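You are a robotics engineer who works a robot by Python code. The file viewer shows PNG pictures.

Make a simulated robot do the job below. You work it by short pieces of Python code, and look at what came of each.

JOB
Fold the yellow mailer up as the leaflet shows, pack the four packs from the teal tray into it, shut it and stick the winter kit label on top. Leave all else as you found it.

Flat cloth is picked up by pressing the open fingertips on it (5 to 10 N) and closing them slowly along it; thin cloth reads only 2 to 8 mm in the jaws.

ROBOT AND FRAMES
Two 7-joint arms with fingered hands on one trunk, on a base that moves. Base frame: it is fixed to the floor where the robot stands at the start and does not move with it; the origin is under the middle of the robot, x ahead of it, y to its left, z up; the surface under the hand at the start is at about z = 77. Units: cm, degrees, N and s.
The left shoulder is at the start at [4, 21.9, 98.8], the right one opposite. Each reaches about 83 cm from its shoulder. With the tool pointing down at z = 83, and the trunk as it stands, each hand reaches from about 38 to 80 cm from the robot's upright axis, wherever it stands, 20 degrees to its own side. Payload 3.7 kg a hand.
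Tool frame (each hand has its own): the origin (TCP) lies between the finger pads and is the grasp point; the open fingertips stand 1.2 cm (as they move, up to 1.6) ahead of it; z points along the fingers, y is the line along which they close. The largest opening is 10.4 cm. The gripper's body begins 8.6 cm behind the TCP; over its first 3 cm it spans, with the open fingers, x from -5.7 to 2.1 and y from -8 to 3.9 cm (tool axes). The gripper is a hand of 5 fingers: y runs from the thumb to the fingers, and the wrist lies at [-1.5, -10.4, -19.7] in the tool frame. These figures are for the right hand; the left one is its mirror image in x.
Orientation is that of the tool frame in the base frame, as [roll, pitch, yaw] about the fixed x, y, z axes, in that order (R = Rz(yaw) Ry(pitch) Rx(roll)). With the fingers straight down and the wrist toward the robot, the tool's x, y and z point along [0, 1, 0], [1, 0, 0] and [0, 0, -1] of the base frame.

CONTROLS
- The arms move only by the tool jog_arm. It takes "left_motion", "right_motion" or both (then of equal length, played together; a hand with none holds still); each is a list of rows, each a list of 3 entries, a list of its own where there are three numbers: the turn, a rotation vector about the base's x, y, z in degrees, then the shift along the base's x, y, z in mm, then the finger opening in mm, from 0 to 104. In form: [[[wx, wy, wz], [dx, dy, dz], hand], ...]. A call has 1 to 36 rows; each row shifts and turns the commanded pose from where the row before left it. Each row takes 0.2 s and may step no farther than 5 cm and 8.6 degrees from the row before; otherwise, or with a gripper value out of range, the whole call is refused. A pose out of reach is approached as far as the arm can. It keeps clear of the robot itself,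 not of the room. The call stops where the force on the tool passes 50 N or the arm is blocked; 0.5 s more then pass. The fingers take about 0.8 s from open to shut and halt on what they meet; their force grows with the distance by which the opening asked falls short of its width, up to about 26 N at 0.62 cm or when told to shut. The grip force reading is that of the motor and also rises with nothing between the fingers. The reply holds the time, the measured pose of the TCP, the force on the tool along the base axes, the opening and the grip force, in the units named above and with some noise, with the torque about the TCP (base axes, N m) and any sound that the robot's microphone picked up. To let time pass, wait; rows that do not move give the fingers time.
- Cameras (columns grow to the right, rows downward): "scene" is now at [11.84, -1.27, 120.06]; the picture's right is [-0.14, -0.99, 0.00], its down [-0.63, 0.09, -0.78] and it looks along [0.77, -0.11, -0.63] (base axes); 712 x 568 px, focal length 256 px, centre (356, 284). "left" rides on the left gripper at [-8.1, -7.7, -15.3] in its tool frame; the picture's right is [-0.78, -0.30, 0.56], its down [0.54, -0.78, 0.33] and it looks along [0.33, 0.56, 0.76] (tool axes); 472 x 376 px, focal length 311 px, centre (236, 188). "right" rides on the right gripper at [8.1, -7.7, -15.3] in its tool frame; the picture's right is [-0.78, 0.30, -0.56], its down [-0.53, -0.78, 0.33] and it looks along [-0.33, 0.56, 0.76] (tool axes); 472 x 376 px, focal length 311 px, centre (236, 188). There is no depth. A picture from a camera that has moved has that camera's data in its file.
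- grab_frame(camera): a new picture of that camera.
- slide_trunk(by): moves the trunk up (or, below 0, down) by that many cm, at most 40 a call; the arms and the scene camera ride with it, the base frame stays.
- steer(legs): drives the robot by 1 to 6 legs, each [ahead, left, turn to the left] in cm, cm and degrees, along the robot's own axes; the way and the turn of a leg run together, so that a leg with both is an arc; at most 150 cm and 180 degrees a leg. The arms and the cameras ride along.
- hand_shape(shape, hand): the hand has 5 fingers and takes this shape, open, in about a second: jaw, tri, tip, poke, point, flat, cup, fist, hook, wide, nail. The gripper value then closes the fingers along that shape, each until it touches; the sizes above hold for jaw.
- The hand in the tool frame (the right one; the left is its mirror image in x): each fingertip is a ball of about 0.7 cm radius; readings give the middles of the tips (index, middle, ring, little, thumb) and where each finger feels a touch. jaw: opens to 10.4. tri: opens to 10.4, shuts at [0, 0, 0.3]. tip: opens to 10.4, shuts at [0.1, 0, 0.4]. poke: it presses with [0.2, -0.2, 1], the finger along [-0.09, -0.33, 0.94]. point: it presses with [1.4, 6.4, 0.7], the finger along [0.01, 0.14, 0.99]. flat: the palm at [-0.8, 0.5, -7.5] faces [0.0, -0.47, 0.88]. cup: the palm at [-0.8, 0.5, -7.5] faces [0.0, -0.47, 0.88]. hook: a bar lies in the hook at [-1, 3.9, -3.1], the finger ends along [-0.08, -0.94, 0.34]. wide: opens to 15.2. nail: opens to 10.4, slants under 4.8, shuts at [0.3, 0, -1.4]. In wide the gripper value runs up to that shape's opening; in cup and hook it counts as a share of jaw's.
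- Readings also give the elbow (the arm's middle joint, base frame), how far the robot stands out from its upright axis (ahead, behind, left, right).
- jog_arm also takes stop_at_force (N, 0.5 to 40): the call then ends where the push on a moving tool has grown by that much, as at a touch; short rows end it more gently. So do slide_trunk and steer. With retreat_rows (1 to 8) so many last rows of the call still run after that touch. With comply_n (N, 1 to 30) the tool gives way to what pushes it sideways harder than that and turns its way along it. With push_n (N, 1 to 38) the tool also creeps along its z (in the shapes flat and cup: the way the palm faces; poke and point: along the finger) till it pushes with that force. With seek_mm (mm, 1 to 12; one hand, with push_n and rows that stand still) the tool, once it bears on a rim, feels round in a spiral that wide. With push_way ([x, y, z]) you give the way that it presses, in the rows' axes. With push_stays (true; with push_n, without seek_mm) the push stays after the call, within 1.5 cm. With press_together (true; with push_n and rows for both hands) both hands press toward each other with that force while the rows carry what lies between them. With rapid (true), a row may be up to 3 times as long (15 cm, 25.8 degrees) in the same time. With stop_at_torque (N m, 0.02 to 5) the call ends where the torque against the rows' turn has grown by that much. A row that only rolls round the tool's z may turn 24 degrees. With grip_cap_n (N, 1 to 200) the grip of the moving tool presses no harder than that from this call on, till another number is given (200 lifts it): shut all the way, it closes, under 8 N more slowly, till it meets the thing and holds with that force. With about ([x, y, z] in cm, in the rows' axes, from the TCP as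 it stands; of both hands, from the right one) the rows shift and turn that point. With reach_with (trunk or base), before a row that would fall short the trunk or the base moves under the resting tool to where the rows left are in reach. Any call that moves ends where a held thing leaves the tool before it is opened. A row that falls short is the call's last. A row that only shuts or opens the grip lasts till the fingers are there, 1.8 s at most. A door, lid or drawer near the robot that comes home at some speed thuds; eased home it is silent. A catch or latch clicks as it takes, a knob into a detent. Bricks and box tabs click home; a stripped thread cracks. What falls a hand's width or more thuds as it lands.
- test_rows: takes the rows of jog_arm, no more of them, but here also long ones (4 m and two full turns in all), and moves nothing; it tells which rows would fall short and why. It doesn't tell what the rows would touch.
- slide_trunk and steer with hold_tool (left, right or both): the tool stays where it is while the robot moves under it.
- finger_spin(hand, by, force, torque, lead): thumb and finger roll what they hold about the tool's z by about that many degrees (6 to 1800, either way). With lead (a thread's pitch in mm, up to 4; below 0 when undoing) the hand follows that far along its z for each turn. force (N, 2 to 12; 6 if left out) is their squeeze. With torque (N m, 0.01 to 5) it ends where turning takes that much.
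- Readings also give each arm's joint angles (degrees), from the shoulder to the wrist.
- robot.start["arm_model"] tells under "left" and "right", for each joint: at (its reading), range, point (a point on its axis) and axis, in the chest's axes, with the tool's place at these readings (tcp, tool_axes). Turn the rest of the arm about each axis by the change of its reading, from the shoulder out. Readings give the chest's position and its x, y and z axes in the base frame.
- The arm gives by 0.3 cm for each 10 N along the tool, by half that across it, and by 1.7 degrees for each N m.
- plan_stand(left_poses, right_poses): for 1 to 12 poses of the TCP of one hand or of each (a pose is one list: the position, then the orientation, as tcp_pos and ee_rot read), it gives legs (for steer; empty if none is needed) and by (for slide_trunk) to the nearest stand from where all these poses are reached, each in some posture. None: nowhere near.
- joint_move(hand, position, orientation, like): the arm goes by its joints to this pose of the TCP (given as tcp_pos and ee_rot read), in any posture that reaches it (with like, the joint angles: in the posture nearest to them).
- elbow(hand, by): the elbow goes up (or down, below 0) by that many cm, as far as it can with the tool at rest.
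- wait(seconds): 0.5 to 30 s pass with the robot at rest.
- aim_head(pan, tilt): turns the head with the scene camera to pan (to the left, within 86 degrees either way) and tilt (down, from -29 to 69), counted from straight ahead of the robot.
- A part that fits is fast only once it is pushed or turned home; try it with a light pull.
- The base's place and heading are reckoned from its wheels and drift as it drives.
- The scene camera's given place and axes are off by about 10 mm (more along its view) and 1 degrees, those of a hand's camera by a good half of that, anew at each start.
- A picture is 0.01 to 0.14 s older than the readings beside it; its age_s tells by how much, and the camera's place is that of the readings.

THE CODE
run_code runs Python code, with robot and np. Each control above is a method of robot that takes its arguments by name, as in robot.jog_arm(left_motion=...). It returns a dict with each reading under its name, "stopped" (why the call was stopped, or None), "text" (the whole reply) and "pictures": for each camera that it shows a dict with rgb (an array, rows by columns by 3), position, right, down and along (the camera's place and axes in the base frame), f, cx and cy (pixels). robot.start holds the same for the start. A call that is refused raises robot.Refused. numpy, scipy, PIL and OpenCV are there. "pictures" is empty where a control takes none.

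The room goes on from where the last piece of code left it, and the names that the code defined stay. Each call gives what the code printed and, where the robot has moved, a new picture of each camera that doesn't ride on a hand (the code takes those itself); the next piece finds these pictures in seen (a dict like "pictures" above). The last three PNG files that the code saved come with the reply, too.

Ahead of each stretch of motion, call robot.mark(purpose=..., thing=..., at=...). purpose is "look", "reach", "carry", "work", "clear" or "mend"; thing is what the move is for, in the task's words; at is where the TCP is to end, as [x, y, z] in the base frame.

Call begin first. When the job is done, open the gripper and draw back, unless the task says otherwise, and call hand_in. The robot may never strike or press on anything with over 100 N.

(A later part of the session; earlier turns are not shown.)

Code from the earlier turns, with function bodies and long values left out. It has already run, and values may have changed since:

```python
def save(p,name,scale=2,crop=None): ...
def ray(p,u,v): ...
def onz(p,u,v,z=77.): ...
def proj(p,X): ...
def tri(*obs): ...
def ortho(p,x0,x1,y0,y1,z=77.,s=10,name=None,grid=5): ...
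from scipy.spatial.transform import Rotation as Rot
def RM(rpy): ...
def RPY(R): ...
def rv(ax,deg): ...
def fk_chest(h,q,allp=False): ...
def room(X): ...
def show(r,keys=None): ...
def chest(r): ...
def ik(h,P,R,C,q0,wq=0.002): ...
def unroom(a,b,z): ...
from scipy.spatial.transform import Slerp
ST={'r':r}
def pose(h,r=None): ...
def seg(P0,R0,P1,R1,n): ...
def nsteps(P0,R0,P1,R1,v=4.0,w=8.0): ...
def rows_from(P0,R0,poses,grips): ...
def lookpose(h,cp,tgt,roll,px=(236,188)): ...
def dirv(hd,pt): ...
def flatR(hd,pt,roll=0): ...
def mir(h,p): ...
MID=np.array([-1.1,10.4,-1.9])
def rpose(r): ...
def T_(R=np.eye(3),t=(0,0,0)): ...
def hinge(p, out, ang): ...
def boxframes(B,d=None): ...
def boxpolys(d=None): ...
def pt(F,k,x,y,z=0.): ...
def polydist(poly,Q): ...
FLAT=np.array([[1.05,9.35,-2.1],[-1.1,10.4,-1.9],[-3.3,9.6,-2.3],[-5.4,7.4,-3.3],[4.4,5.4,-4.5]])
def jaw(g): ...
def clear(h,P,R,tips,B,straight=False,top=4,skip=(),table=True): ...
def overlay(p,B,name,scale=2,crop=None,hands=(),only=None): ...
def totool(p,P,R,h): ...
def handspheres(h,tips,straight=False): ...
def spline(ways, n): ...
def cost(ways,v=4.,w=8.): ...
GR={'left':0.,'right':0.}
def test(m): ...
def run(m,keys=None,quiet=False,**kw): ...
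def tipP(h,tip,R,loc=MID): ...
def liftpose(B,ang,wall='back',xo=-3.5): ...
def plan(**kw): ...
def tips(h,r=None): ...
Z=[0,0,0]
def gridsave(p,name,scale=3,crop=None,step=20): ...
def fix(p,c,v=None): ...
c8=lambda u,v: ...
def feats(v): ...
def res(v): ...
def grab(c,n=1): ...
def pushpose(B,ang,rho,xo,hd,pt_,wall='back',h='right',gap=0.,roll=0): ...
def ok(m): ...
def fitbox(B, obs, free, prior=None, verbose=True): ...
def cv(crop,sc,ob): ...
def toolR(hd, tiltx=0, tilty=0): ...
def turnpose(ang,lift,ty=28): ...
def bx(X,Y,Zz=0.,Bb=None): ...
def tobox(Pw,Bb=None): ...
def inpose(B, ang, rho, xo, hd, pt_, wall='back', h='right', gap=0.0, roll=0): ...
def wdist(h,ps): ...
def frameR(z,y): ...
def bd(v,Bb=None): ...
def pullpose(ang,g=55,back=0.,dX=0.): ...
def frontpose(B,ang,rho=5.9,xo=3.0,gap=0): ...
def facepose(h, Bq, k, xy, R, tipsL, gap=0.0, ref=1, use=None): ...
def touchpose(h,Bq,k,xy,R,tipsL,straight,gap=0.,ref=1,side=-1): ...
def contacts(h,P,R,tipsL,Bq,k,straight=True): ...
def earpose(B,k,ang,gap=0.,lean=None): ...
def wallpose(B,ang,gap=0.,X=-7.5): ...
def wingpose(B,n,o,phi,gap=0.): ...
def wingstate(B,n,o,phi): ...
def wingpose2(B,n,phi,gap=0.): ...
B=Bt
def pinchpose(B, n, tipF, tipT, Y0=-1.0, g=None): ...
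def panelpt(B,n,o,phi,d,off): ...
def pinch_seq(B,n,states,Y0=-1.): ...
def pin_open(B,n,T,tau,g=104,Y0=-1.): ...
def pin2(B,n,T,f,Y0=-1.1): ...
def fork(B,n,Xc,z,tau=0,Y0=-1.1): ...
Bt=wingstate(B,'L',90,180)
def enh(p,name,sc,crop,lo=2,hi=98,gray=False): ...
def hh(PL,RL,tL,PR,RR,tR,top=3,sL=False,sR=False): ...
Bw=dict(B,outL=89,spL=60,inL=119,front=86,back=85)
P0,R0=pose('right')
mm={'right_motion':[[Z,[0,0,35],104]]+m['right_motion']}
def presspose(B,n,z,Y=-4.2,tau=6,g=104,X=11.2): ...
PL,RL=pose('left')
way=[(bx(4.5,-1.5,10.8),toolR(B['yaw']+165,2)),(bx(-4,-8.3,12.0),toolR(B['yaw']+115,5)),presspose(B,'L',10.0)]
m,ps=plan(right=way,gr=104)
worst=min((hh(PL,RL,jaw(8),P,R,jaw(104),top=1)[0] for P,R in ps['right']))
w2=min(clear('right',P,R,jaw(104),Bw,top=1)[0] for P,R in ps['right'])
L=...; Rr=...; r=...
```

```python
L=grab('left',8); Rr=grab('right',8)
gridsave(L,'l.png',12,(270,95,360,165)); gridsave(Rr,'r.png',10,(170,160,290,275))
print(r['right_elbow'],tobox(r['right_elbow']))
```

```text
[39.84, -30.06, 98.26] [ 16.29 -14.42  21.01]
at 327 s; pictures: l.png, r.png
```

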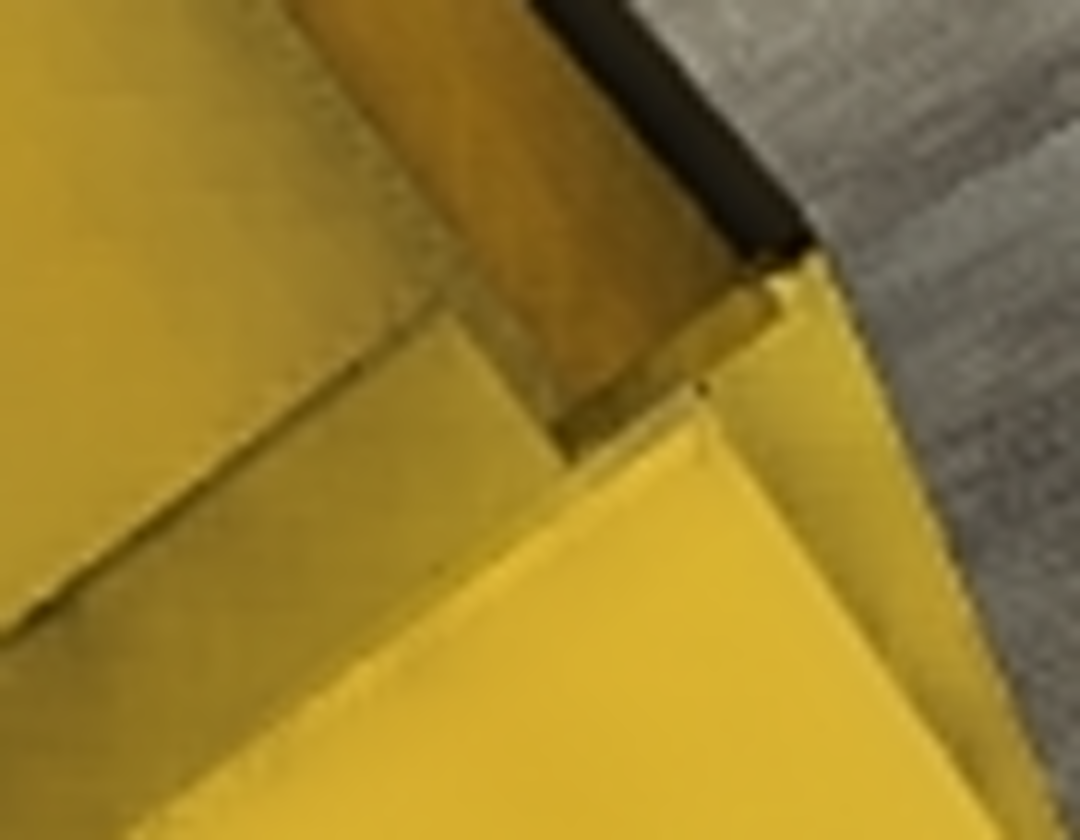

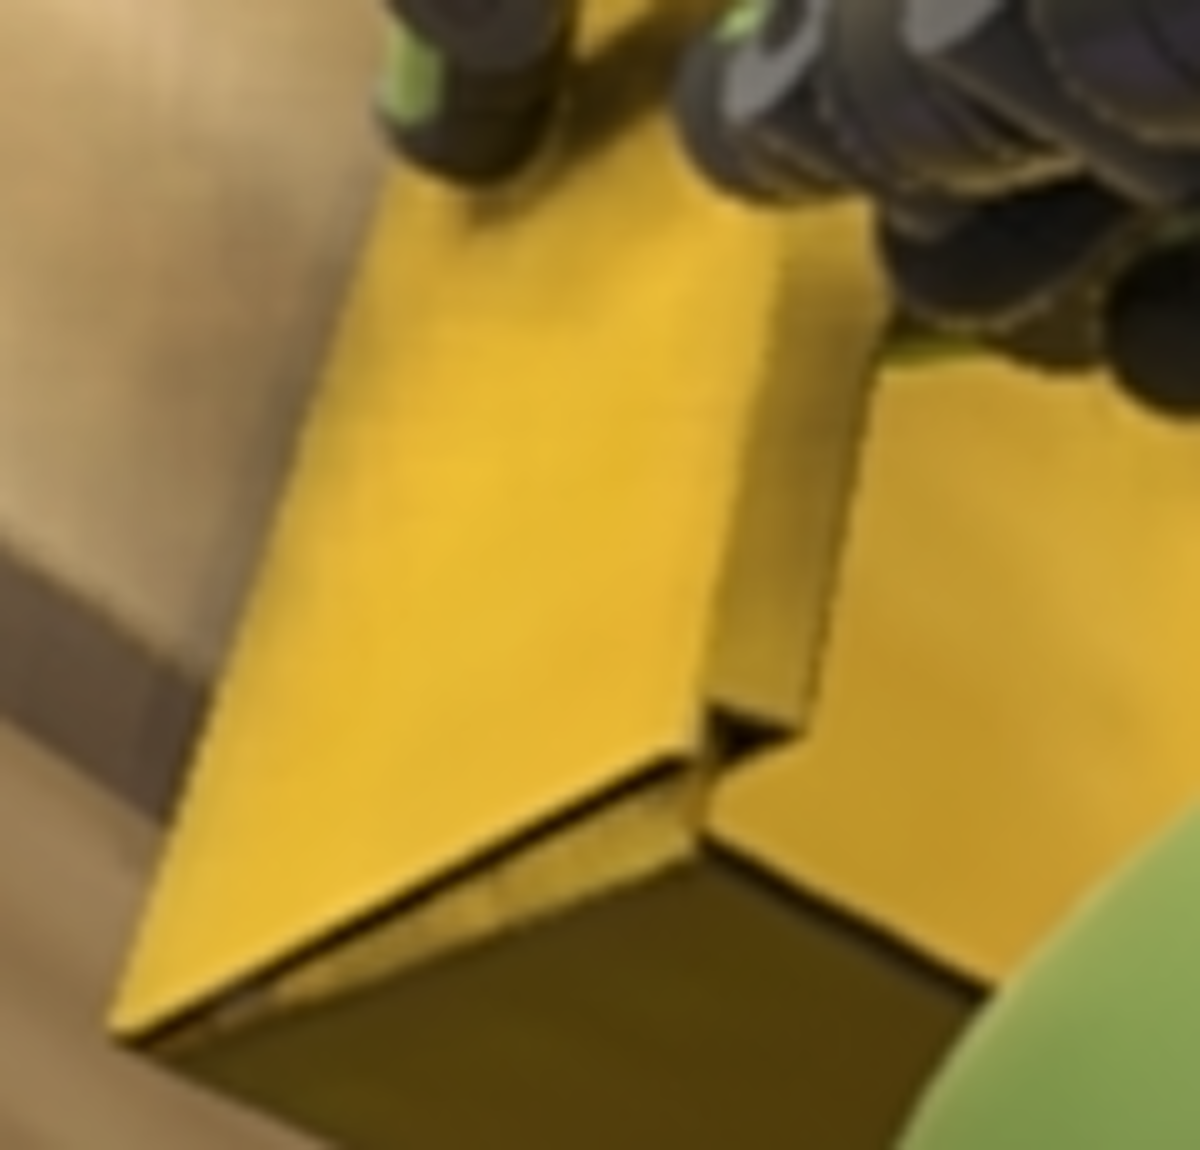

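```python
def uvL(u,v): return (270+u/12,95+v/12)
def uvR(u,v): return (170+u/10,160+v/10)
for nm,a,b in [('ridge',(445,308),(808,735)),('spine outer',(572,466),(708,700)),('outer top',(705,410),(685,748)),('front top',(820,255),(700,852))]:
    X,e=tri((L,*uvL(*a)),(Rr,*uvR(*b))); print(nm,tobox(X).round(2),e)
X,e=tri((L,752/2,398/2),(Rr,*uvR(108,1035))); print('base corner',tobox(X).round(2),e)
# ridge line further back, from the right camera on its plane
for uv in [(808,735),(880,375)]: print(tobox(onz(Rr,*uvR(*uv),77.25+8.3)).round(2))
for uv in [(445,308),(0,640)]: print(tobox(onz(L,*uvL(*uv),77.25+8.3)).round(2))
T=tips('right'); print((proj(Rr,T[1])-[170,160])*10,(proj(Rr,T[0])-[170,160])*10, proj(L,T[0])*2,(proj(Rr,tips('left')[4])-[170,160])*10)
```

```text
ridge [-10.83  -7.33   8.07] [0.0, 0.0]
spine outer [-11.51  -7.38   7.9 ] [0.0, 0.0]
outer top [-11.6  -7.8   7.9] [0.02, 0.02]
front top [-11.26  -8.34   7.79] [0.03, 0.03]
base corner [-11.87  -7.79   0.3 ] [0.13, 0.13]
[-10.97  -7.49   8.3 ]
[-11.08  -4.57   8.3 ]
[-11.01  -7.34   8.3 ]
[-11.07  -5.58   8.3 ]
[981.48 229.67] [794.1  113.45] [485.75 382.85] [463.99 121.49]
at 327 s; pictures: none, as the robot has not moved
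```

```python
robot.mark(purpose='work',thing='left side wall: press the tabs into the slots',at=(pose('right')[0]+bd([0.35,0,-0.9])).round(1).tolist())
r=run({'right_motion':[[Z,bd([3.5,0,-4]).tolist(),104]]+[[Z,Z,104]]*9},['right_tcp','right_ft','right_mean','right_touch','left_mean','left_touch','left_grip'],push_n=14,push_way=[0,0,-1],push_stays=True)
print(tobox(tips('right')).round(2),tobox(tips('left')).round(2))
L=grab('left',4); Rr=grab('right',4)
gridsave(L,'l.png',12,(270,95,360,165)); gridsave(Rr,'r.png',10,(170,160,290,275))
```

```text
time: 329.6 | left_mean force: [0.82, -0.17, 0.09] | left_gripper_width: 1.22 | left_touch: [[-0.71, 0.68, 0.17], [1.02, 0.55, 0.39], [2.68, 0.55, 0.09], -, [0.05, -0.19, 0.16]] | right_tcp_pos: [38.44, -1.28, 85.53] | right_ft_force: [-2.9, -1.1, 14.3] | right_mean force: [-3.43, -0.47, 12.28] | right_touch: [-, [-1.08, 6.2, 1.12], -, -, -] | right joints allow a turn about the tool's z of: [60.0, -270.0] | robot x, y, heading: [5.61, -13.53, 6.8] | chest position: [5.85, -13.5, 113.65] | heard: click, click
[[-12.78  -4.45   8.8 ]
 [-11.11  -4.18   8.69]
 [ -9.37  -4.21   9.  ]
 [ -7.85  -4.89  10.92]
 [-12.33 -16.15   7.4 ]] [[-10.47  -0.44   3.02]
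 [-10.58   1.24   2.78]
 [-10.78   2.9    3.07]
 [-10.45   4.29   4.32]
 [-12.59  -0.     3.01]]
at 330 s; pictures: scene, l.png, r.png
```

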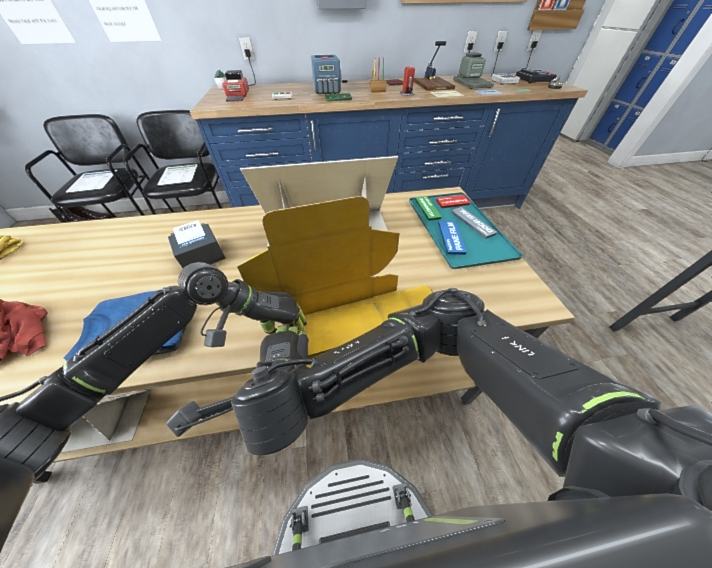

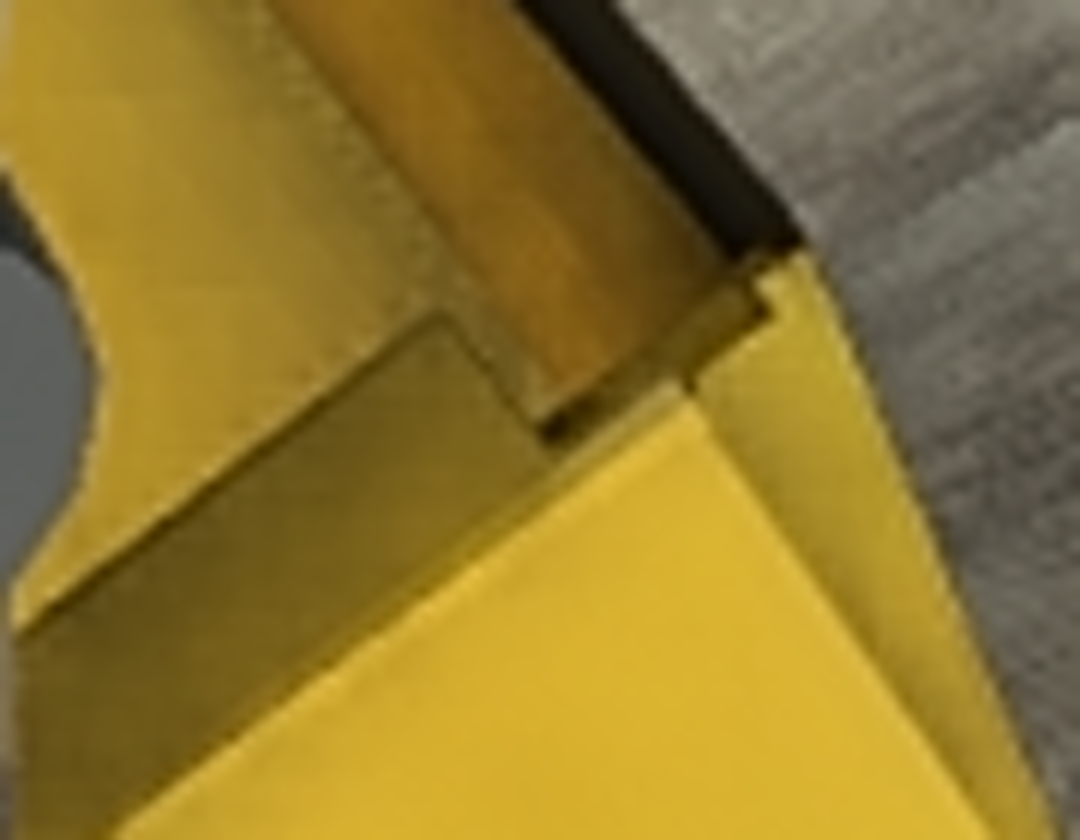

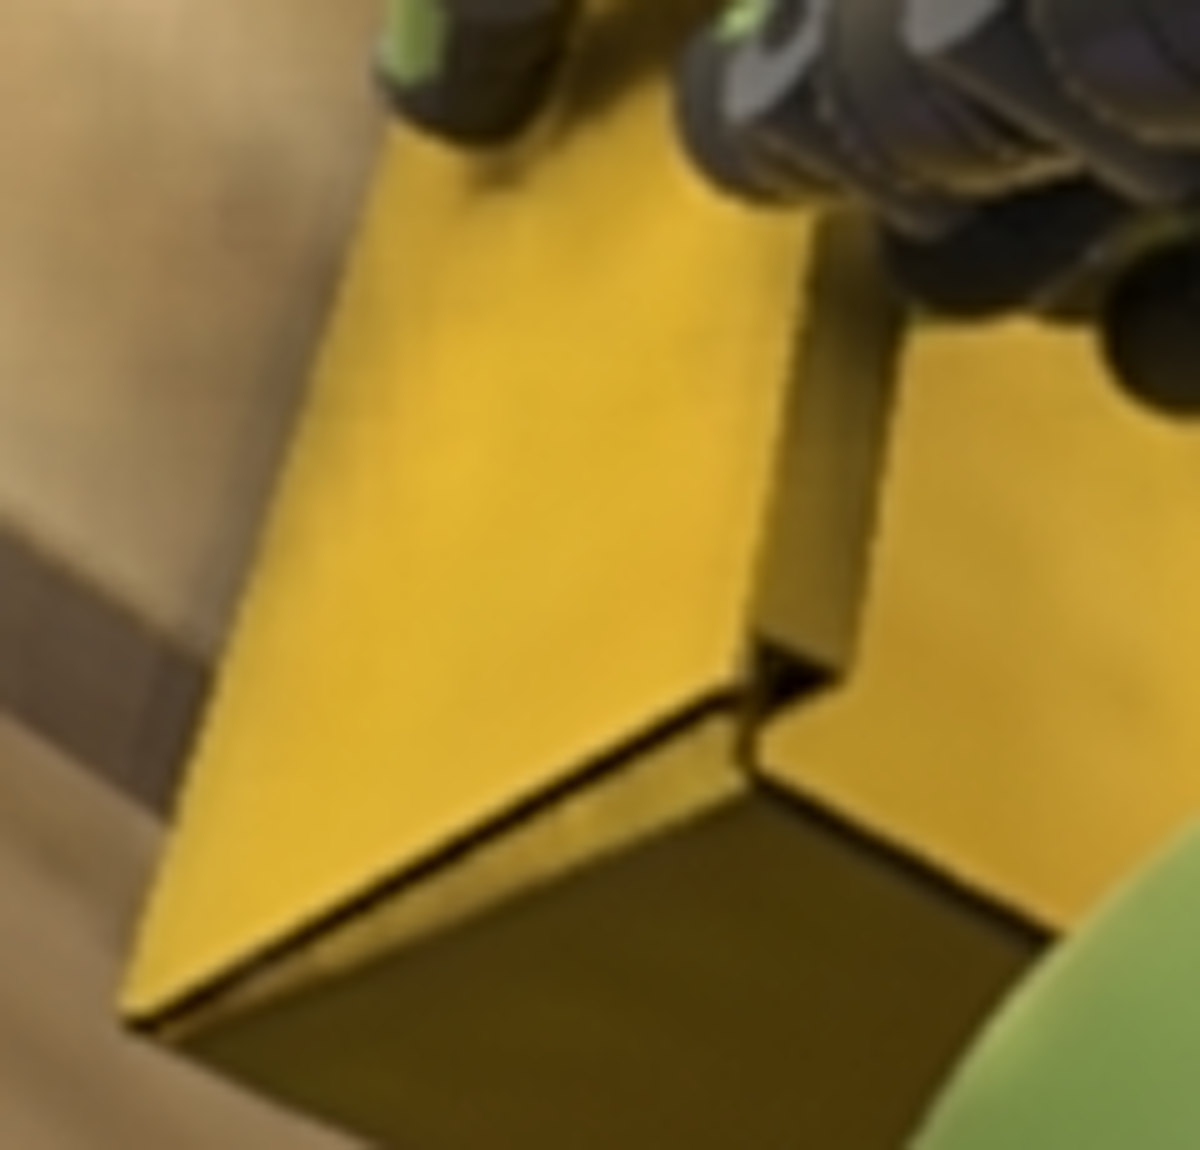

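```python
B=dict(B,outL=90,spL=90,inL=90,ebL=90,efL=90,front=86,back=85)
B2=dict(B,yaw=-87.3); c2=unroom(48.9,room(np.array([B['x'],B['y'],0]))[1],77.25); B2['x'],B2['y']=c2[0],c2[1]
print(B2, room(pt(boxframes(B2),'inR',7.25,7.6)),room(pt(boxframes(B2),'inR',-7.25,7.6)))
def holdpose(B,h,z=1.0,Xc=3.6,Y=0.):
    s=1 if h=='right' else -1
    return bx(s*Xc,Y,z,B),toolR(B['yaw']+(180 if s>0 else 0),-1.6)
PH=holdpose(B2,'left',1.1,3.4,-0.8); print(clear('left',*PH,jaw(104),B2,top=4,skip=('base',),table=False),wdist('left',[PH]))
for ang,gap in [(0,1.3),(0,0),(30,0),(60,0),(90,0),(125,0)]:
    (P,R),Bq=earpose(B2,'ebR',ang,gap)
    print(ang,tobox(P,B2).round(1),tobox(P+R@MID,B2).round(1),RPY(R).round(),wdist('right',[(P,R)]),clear('right',P,R,FLAT,Bq,True,top=3),hh(*PH,jaw(104),P,R,FLAT,1,sR=True))
print(RPY(pose('right')[1]))
```

```text
{'x': np.float64(50.65322524955447), 'y': np.float64(-11.288021673285083), 'z': 77.25, 'yaw': -87.3, 'tx': 0, 'ty': 0, 'back': 85, 'lid': 0, 'front': 86, 'efR': 6.15, 'ebL': 90, 'efL': 90, 'outL': 90, 'spL': 90, 'inL': 90} [ 39.55 -44.97] [ 54.01 -46.06]
[(1.1, 'inL', 'thtip'), (1.6, 'efL', 'thtip'), (1.8, 'outL', 'thtip'), (2.1, 'ebL', 'thtip')] [47.]
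0 [21.1  3.9  9.9] [16.1 11.4  4.3] [-85. -64.  43.] [59.] [(1.0, 'ebR', 'littip'), (1.1, 'table', 'littip'), (1.4, 'outR', 'littip')] [(14.5, 'littip', 'midtip')]
0 [21.1  2.6 10. ] [16.1 10.1  4.4] [-85. -64.  43.] [58.] [(0.0, 'ebR', 'ring'), (1.0, 'outR', 'littip'), (1.1, 'inR', 'littip')] [(13.9, 'littip', 'midtip')]
30 [22.1 -1.2 10.1] [16.5  5.9  4.5] [-85. -64.  47.] [56.] [(0.0, 'ebR', 'ringtip'), (1.1, 'inR', 'littip'), (1.1, 'spR', 'littip')] [(12.8, 'ring', 'midtip')]
60 [20.9 -4.2  9.2] [15.2  3.4  4.4] [-100.  -67.   62.] [53.] [(0.0, 'ebR', 'midtip'), (0.9, 'outR', 'littip'), (0.9, 'spR', 'littip')] [(10.9, 'mid', 'midtip')]
90 [18.  -5.8  8.5] [12.6  2.4  4.5] [-118.  -69.   78.] [50.] [(0.0, 'ebR', 'midtip'), (0.9, 'outR', 'littip'), (1.1, 'table', 'littip')] [(8.1, 'mid', 'midtip')]
125 [14.3 -5.4  8.7] [9.3 3.1 4.7] [-118.  -69.   75.] [48.] [(0.0, 'ebR', 'midtip'), (1.1, 'outR', 'littip'), (1.3, 'table', 'littip')] [(5.3, 'ring', 'midtip')]
[172.2   0.  100.9]
at 330 s; pictures: none, as the robot has not moved
```

```python
c2=unroom(48.9,room(np.array([B['x'],B['y'],0]))[1]+3.2,77.25); B2['x'],B2['y']=float(c2[0]),float(c2[1])
(Ppre,Rpre),_=earpose(B2,'ebR',0,1.3); print(wdist('right',[(Ppre,Rpre)]))
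def pad(rows,n,g,front=0): 
    rows=[[Z,Z,rows[0][2] if g is None else g]]*front+list(rows); return rows+[[Z,Z,rows[-1][2]]]*(n-len(rows))
def track(P,R,rows):
    out=[]
    for w,d,g in rows:
        P=P+np.array(d)/10; R=Rot.from_rotvec(np.radians(w)).as_matrix()@R; out.append((P,R,g))
    return out
robot.mark(purpose='clear',thing='left side wall',at=(pose('right')[0]+[0,0,3]).round(1).tolist())
r=run({'right_motion':[[Z,[0,0,20],104],[Z,[0,0,15],104]],'left_motion':[[Z,Z,0],[Z,Z,30]]},['left_ft','right_ft','left_touch','left_grip'],grip_cap_n=200)
PR0,RR0=pose('right'); PL0,RL0=pose('left')
stand=(Ppre+bd([9,-3.5,4.5],B2),Rpre)
mid=Slerp([0,1],Rot.from_matrix([RR0,Rpre]))([0.3,0.65]).as_matrix()
mR,pR=plan(right=[(bx(2,-10.5,14.5),mid[0]),(bx(16,-7,15.5),mid[1]),stand],gr=104)
mL,pL=plan(left=[(bx(-11.3,-0.2,9.6),RL0),(bx(-8,-0.6,11.6),toolR(B['yaw'],-1)),(bx(-3.6,-0.8,9.5),toolR(B['yaw'],-1.6)),holdpose(B,'left',2.4,3.2,-0.8)],gl=[30,30,45,80,104,104,104],v=3.0)
n=max(len(mR['right_motion']),len(mL['left_motion'])+2)
m={'right_motion':pad(mR['right_motion'],n,104),'left_motion':pad(mL['left_motion'],n,30,2)}
for (P,R,g),(P2,R2,g2) in zip(track(PL0,RL0,m['left_motion']),track(PR0,RR0,m['right_motion'])):
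    print(tobox(P).round(1),round(g),clear('left',P,R,jaw(g),B,top=1),tobox(P2).round(1),clear('right',P2,R2,jaw(104),B,top=1),hh(P,R,jaw(g),P2,R2,jaw(104),1))
print(ok(m))
```

```text
[58.]
time: 331.1 | left_ft_force: [0.0, -0.1, 0.0] | left_gripper_width: 2.95 | right_ft_force: [-0.1, 0.4, 0.0] | left joints allow a turn about the tool's z of: [150.0, -50.0] | right joints allow a turn about the tool's z of: [60.0, -270.0] | robot x, y, heading: [5.61, -13.53, 6.8] | chest position: [6.04, -13.42, 113.57]
[-11.8   0.1   3.1] 30 [(1.0, 'inL', 'midtip')] [ -8.3 -10.4  12.1] [(3.9, 'inL', 'idxtip')] [(2.4, 'palm', 'idxtip')]
[-11.8   0.1   3.1] 30 [(1.0, 'inL', 'midtip')] [ -4.6 -10.6  13.2] [(5.2, 'front', 'midtip')] [(4.4, 'palm', 'idxtip')]
[-11.7  -0.1   6.4] 30 [(1.0, 'inL', 'midtip')] [ -1.1 -10.6  14. ] [(5.3, 'front', 'ringtip')] [(5.9, 'idx', 'idxtip')]
[-11.4  -0.2   8.9] 30 [(1.1, 'outL', 'thtip')] [  2.3 -10.5  14.5] [(5.2, 'front', 'ringtip')] [(7.9, 'idx', 'idxtip')]
[-10.1  -0.4  10.9] 41 [(2.0, 'outL', 'thtip')] [  5.5 -10.   14.9] [(5.2, 'front', 'ringtip')] [(8.9, 'idx', 'idxtip')]
[-7.2 -0.7 11.5] 65 [(2.5, 'inL', 'thtip')] [ 8.8 -9.3 15.2] [(5.5, 'front', 'ringtip')] [(8.1, 'mid', 'idxtip')]
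[-4.2 -0.8 10.3] 90 [(2.0, 'inL', 'thtip')] [11.8 -8.3 15.4] [(5.9, 'efR', 'ringtip')] [(7.0, 'mid', 'idxtip')]
[-3.4 -0.8  8.5] 104 [(1.1, 'inL', 'thtip')] [14.8 -7.4 15.5] [(6.1, 'efR', 'ringtip')] [(8.6, 'mid', 'idxtip')]
[-3.3 -0.8  5.8] 104 [(1.3, 'inL', 'thtip')] [17.4 -6.6 15.5] [(6.3, 'efR', 'ringtip')] [(11.3, 'mid', 'idxtip')]
[-3.2 -0.8  2.4] 104 [(1.1, 'base', 'midtip')] [20.  -5.9 15.4] [(6.6, 'efR', 'ringtip')] [(14.4, 'mid', 'idxtip')]
[-3.2 -0.8  2.4] 104 [(1.1, 'base', 'midtip')] [22.3 -5.3 15.2] [(7.0, 'efR', 'ringtip')] [(16.2, 'mid', 'idxtip')]
[-3.2 -0.8  2.4] 104 [(1.1, 'base', 'midtip')] [24.6 -4.6 14.8] [(7.6, 'efR', 'ringtip')] [(17.9, 'mid', 'midtip')]
[-3.2 -0.8  2.4] 104 [(1.1, 'base', 'midtip')] [26.6 -4.  14.4] [(7.2, 'inR', 'lit')] [(19.3, 'mid', 'midtip')]
True
at 331 s; pictures: scene
```

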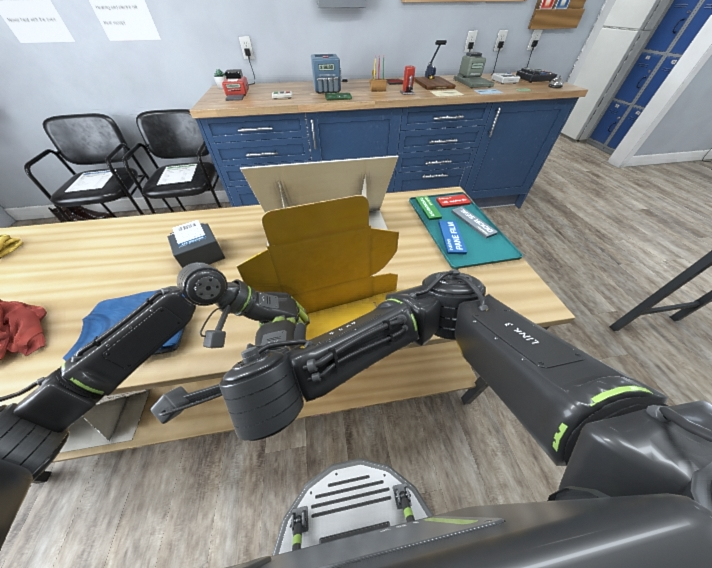

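```python
robot.mark(purpose='reach',thing='base of the mailer (left hand) and right ears (right hand)',at=holdpose(B,'left',2.4,3.2,-0.8)[0].round(1).tolist())
r=run(m,['left_tcp','left_ft','right_tcp','right_ft'])
r=robot.hand_shape(shape='flat',hand='right'); ST['r']=r; GR['right']=104; show(r,['right_tcp','right_grip'])
S=grab('scene',3); L=grab('left',2); Rr=grab('right',2)
overlay(S,B,'s.png',4,(200,170,500,400)); overlay(L,B,'l.png',2); overlay(Rr,B,'r.png',2)
```

```text
time: 334.8 | left_tcp_pos: [49.41, -8.26, 79.66] | left_ft_force: [0.0, 0.4, -0.5] | right_tcp_pos: [52.08, -38.35, 91.55] | right_ft_force: [0.0, -0.4, 0.0] | left joints allow a turn about the tool's z of: [150.0, -110.0] | right joints allow a turn about the tool's z of: [70.0, -40.0] | robot x, y, heading: [5.61, -13.53, 6.8] | chest position: [6.06, -13.85, 113.49]
time: 335.7 | right_tcp_pos: [52.09, -38.36, 91.54] | right_gripper_width: 0.0 | robot x, y, heading: [5.61, -13.53, 6.8] | chest position: [6.07, -13.86, 113.49]
at 336 s; pictures: scene, s.png, l.png, r.png
```

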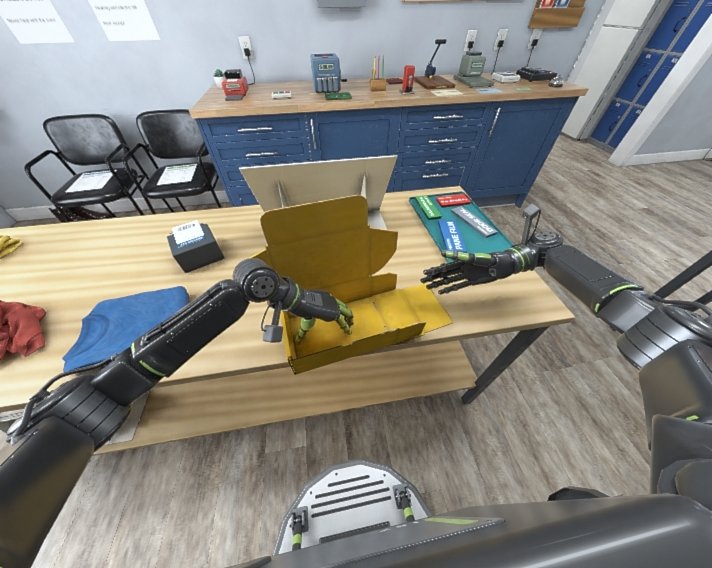

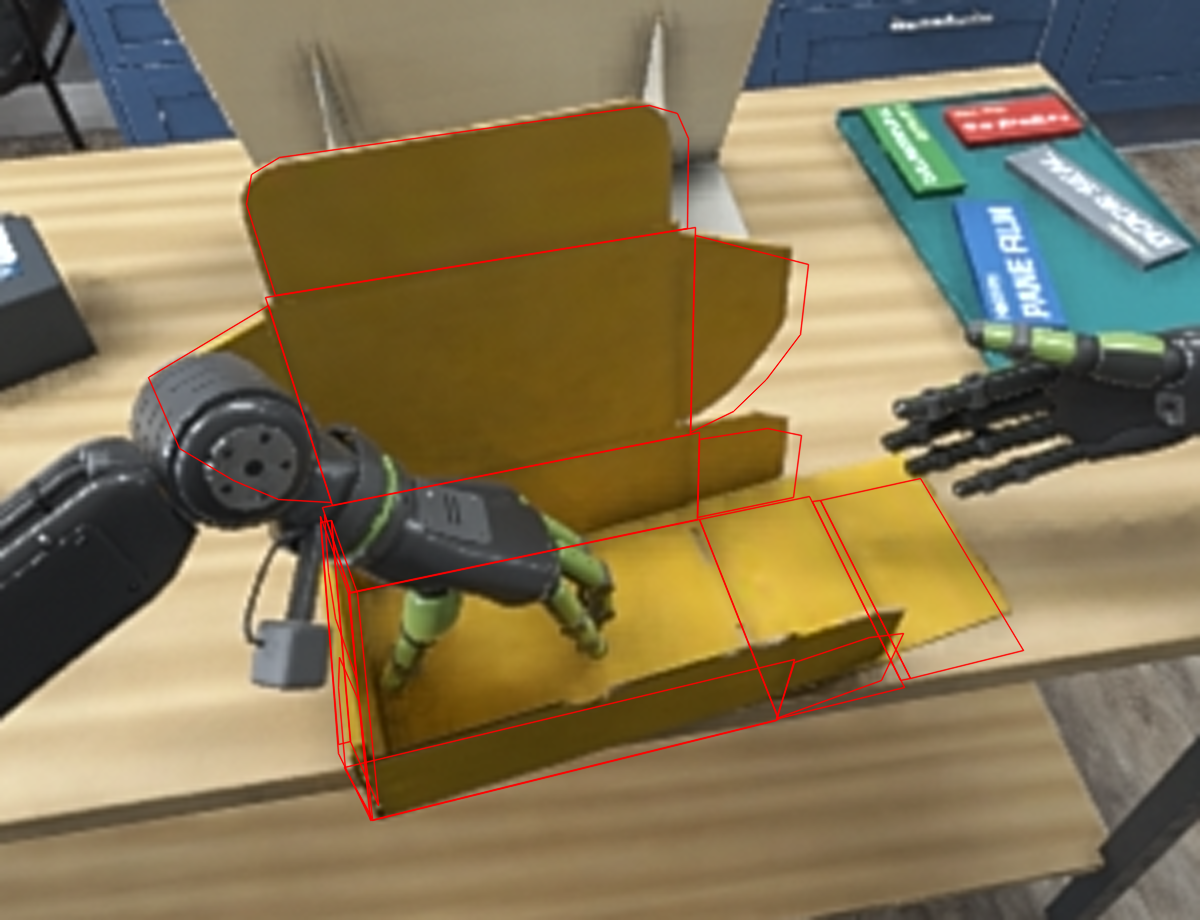

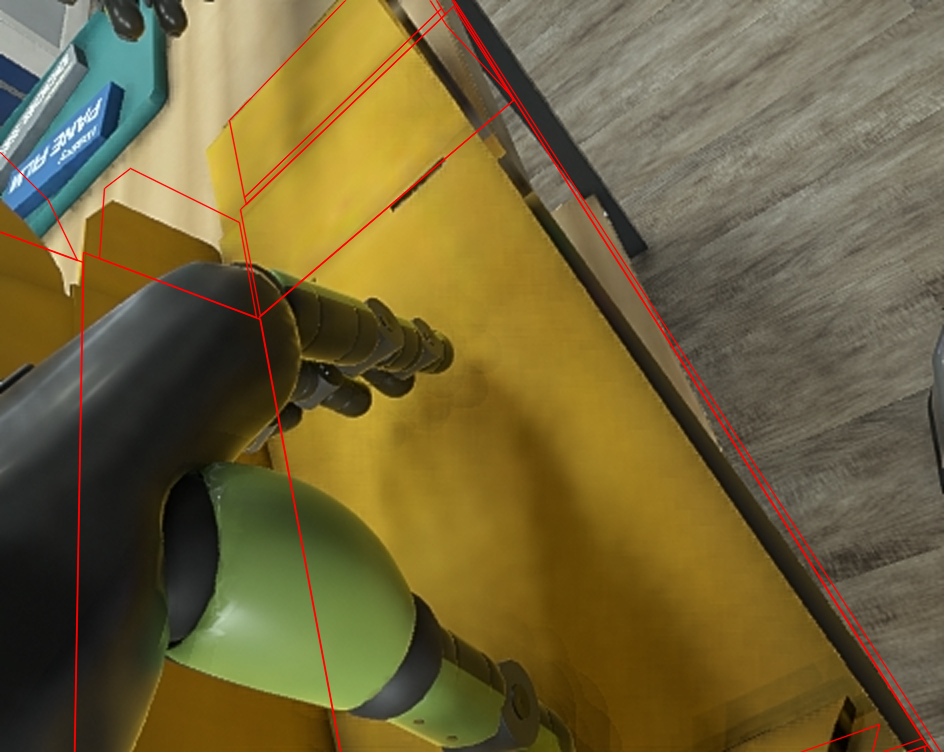

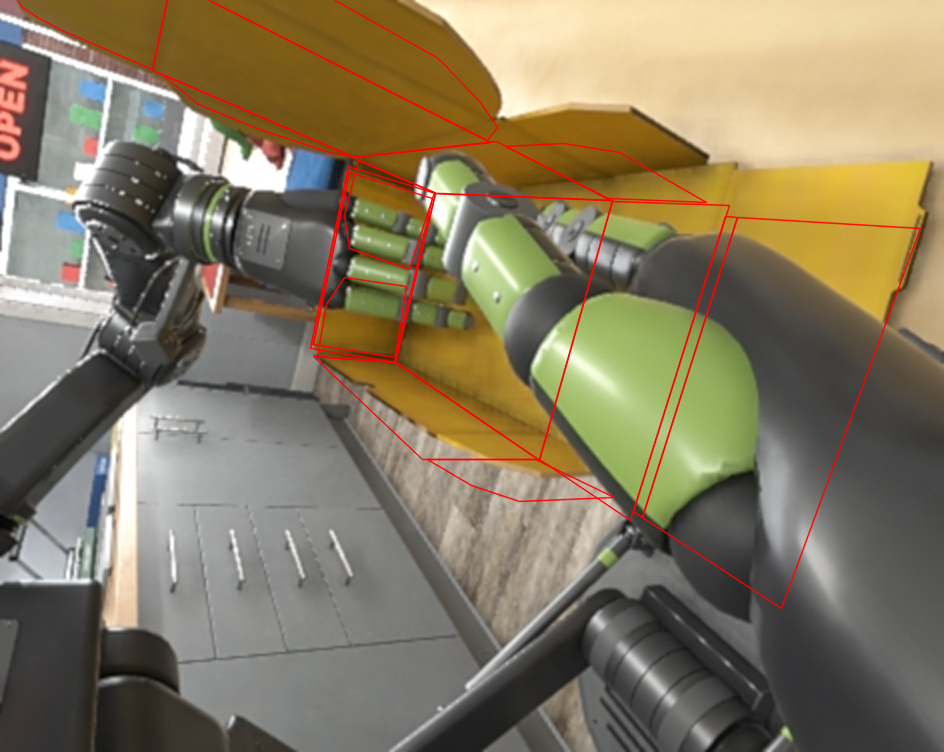

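```python
cr=(200,170,500,400)
obs=[(S,cv(cr,4,{('inR',7.25,7.6):(1010,610),('base',-11.95,-7.8):(379,820),('wR',-11.3,6.8):(790,248)})),
     (Rr,cv((0,0),2,{('inR',-7.25,7.6):(931,160),('outR',-7.75,8.05):(737,162),('ebR',-0.2,7.05):(708,160),('ebR',-6.0,7.05):(633,107)})),
     (L,cv((0,0),2,{('inR',-7.25,7.6):(207,150),('ebR',-6.0,7.05):(113,201)}))]
B=fitbox(B,obs,['x','y','yaw','back','ebR'])
overlay(S,B,'s.png',4,cr); overlay(L,B,'l.png',2); overlay(Rr,B,'r.png',2)
print(tobox(tips('left')).round(1),room(bx(0,0)))
```

```text
{'x': 51.46, 'y': -11.2, 'yaw': -75.22, 'back': 85.33, 'ebR': -0.91} res [0.  1.4 0.2 0.3 0.3 0.2 0.2 0.6 1.  0.4 1.  0.2 2.6 0.1 0.5 0.4 1.7 0.5]
[[ 2.3 -2.1  1.9]
 [ 2.6 -0.5  1.8]
 [ 2.6  1.2  2.2]
 [ 2.6  2.6  4.2]
 [-9.4 -0.8  2.4]] [ 49.71 -17.39]
at 336 s; pictures: s.png, l.png, r.png
```

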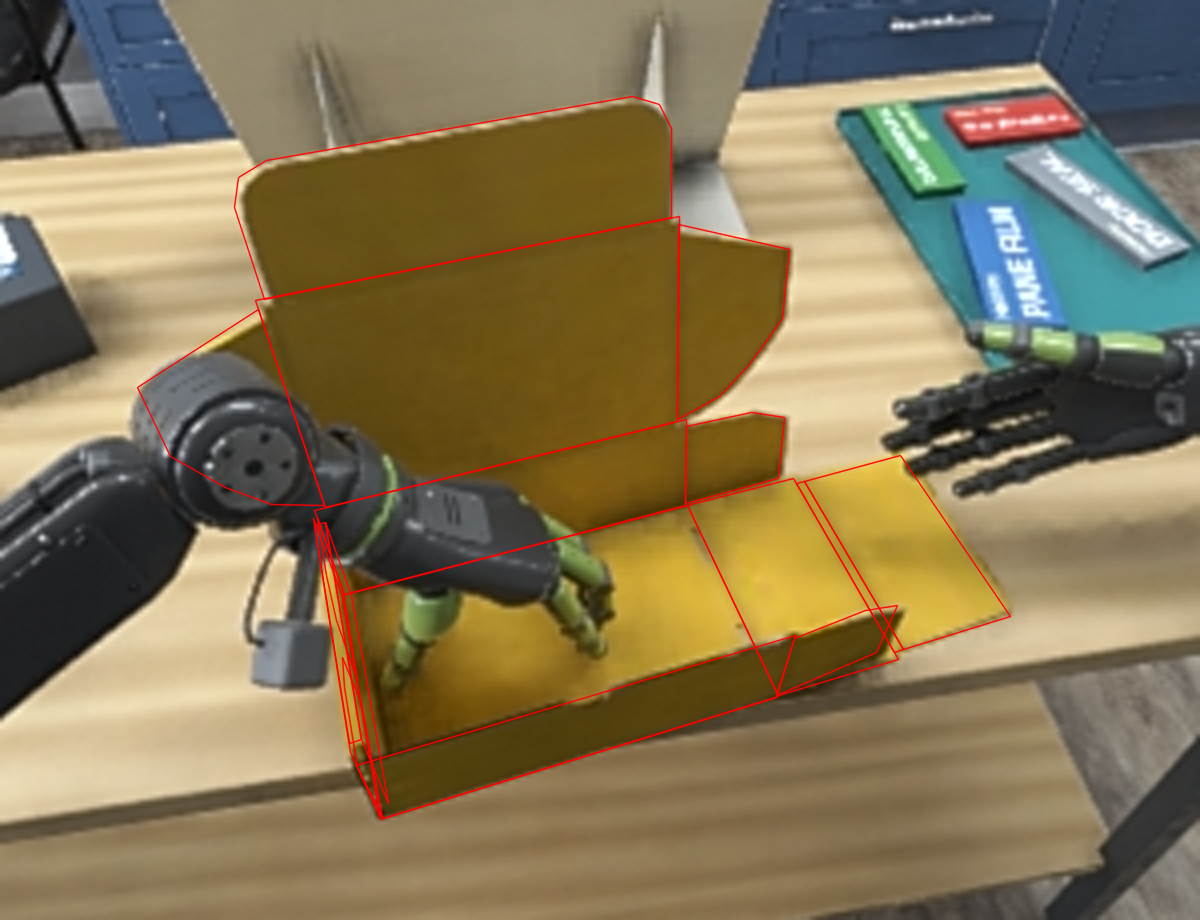

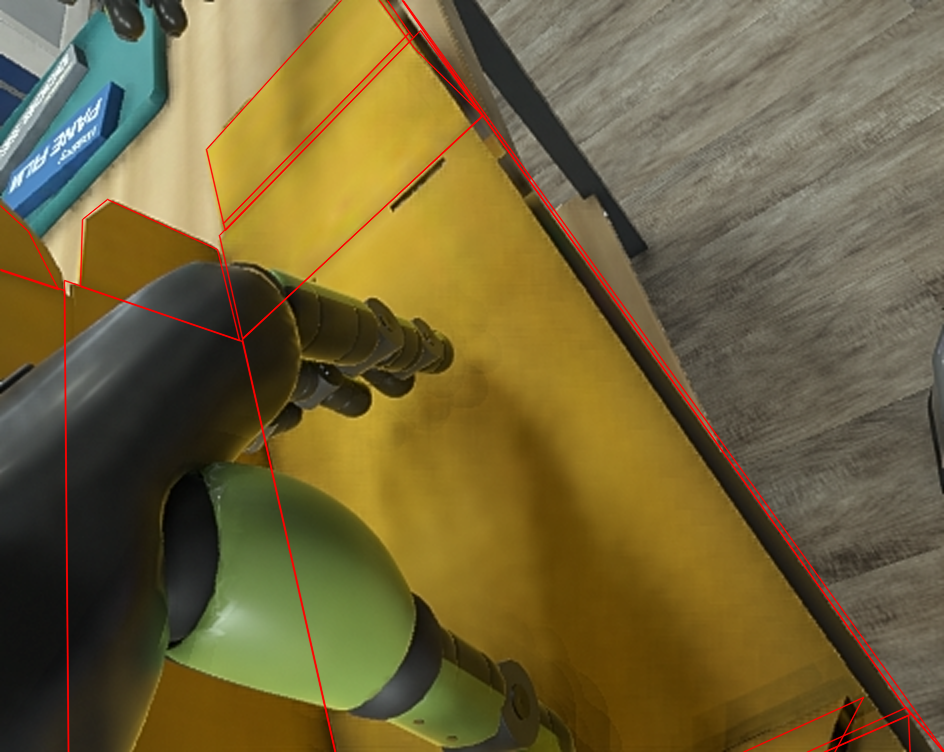

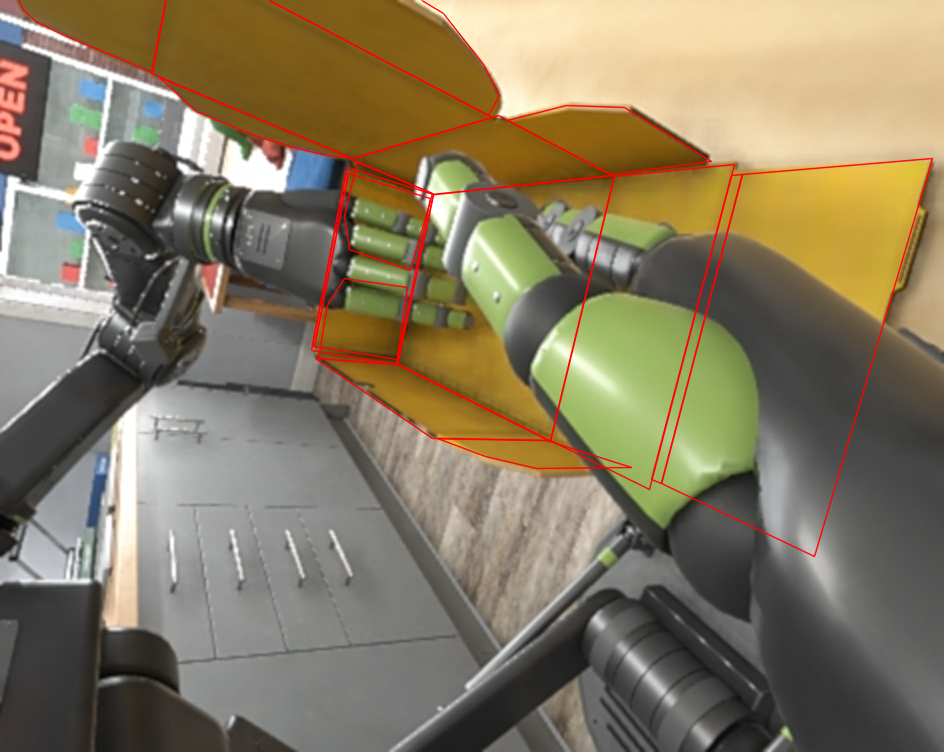

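```python
P0,R0=pose('left'); hd=-78.74
P1=bx(-3.2,0.0,1.25); R1=toolR(hd,2.0)
robot.mark(purpose='work',thing='mailer: hold the base and turn it',at=P1.round(1).tolist())
r=run({'left_motion':rows_from(P0,R0,[(P1,R1)],[104])+[[Z,Z,104]]*0},quiet=True)
r=run({'left_motion':[[Z,Z,104]]*5},['left_tcp','left_mean','left_touch'],push_n=12,push_way=[0,0,-1],push_stays=True)
print(tobox(tips('left')).round(1))
P0,R0=pose('left'); q=tobox(P0); dy=B2['yaw']-B['yaw']; P1=bx(*q,B2); d=(P1-P0)*10; d[2]=0
n=6
r=run({'left_motion':[[[0,0,dy/n],(d/n).tolist(),104]]*n},['left_tcp','left_ft','left_touch'],push_n=12,push_way=[0,0,-1],push_stays=True)
r=run({'left_motion':[[Z,Z,104]]*4},['left_tcp','left_mean','left_touch','left_mom'],push_n=22,push_way=[0,0,-1],push_stays=True)
Bt=dict(B,x=B2['x'],y=B2['y'],yaw=B2['yaw'])
S=grab('scene',3); L=grab('left',2); Rr=grab('right',2)
overlay(S,Bt,'s.png',4,cr); overlay(L,Bt,'l.png',2); overlay(Rr,Bt,'r.png',2)
```

```text
time: 338.0 | left_tcp_pos: [50.73, -8.06, 78.24] | left_mean force: [-0.94, 0.78, 9.65] | left_touch: [-, [0.79, 6.06, 1.23], -, -, [-0.09, -6.43, 0.61]] | left joints allow a turn about the tool's z of: [140.0, -130.0] | robot x, y, heading: [5.61, -13.53, 6.9] | chest position: [5.9, -13.8, 113.46]
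[[ 2.5 -0.8  0.9]
 [ 2.7  0.8  0.9]
 [ 2.8  2.5  1.2]
 [ 2.5  3.9  3.1]
 [-9.3  0.5  0.7]]
time: 339.8 | left_tcp_pos: [50.22, -5.2, 78.27] | left_ft_force: [1.2, -2.1, 9.7] | left_touch: [-, [0.87, 6.26, 1.04], -, -, [0.22, -6.03, 0.64]] | left joints allow a turn about the tool's z of: [130.0, -140.0] | robot x, y, heading: [5.61, -13.53, 6.9] | chest position: [5.92, -13.86, 113.48]
time: 341.1 | left_tcp_pos: [50.16, -5.35, 78.01] | left_mean force: [-0.22, -2.96, 18.39] | left_moment: [0.15, -0.09, -0.09] | left_touch: [-, [0.7, 6.11, 1.05], -, -, [0.09, -6.1, 0.52]] | left joints allow a turn about the tool's z of: [130.0, -140.0] | robot x, y, heading: [5.61, -13.53, 6.9] | chest position: [5.81, -13.9, 113.52]
at 341 s; pictures: scene, s.png, l.png, r.png
```

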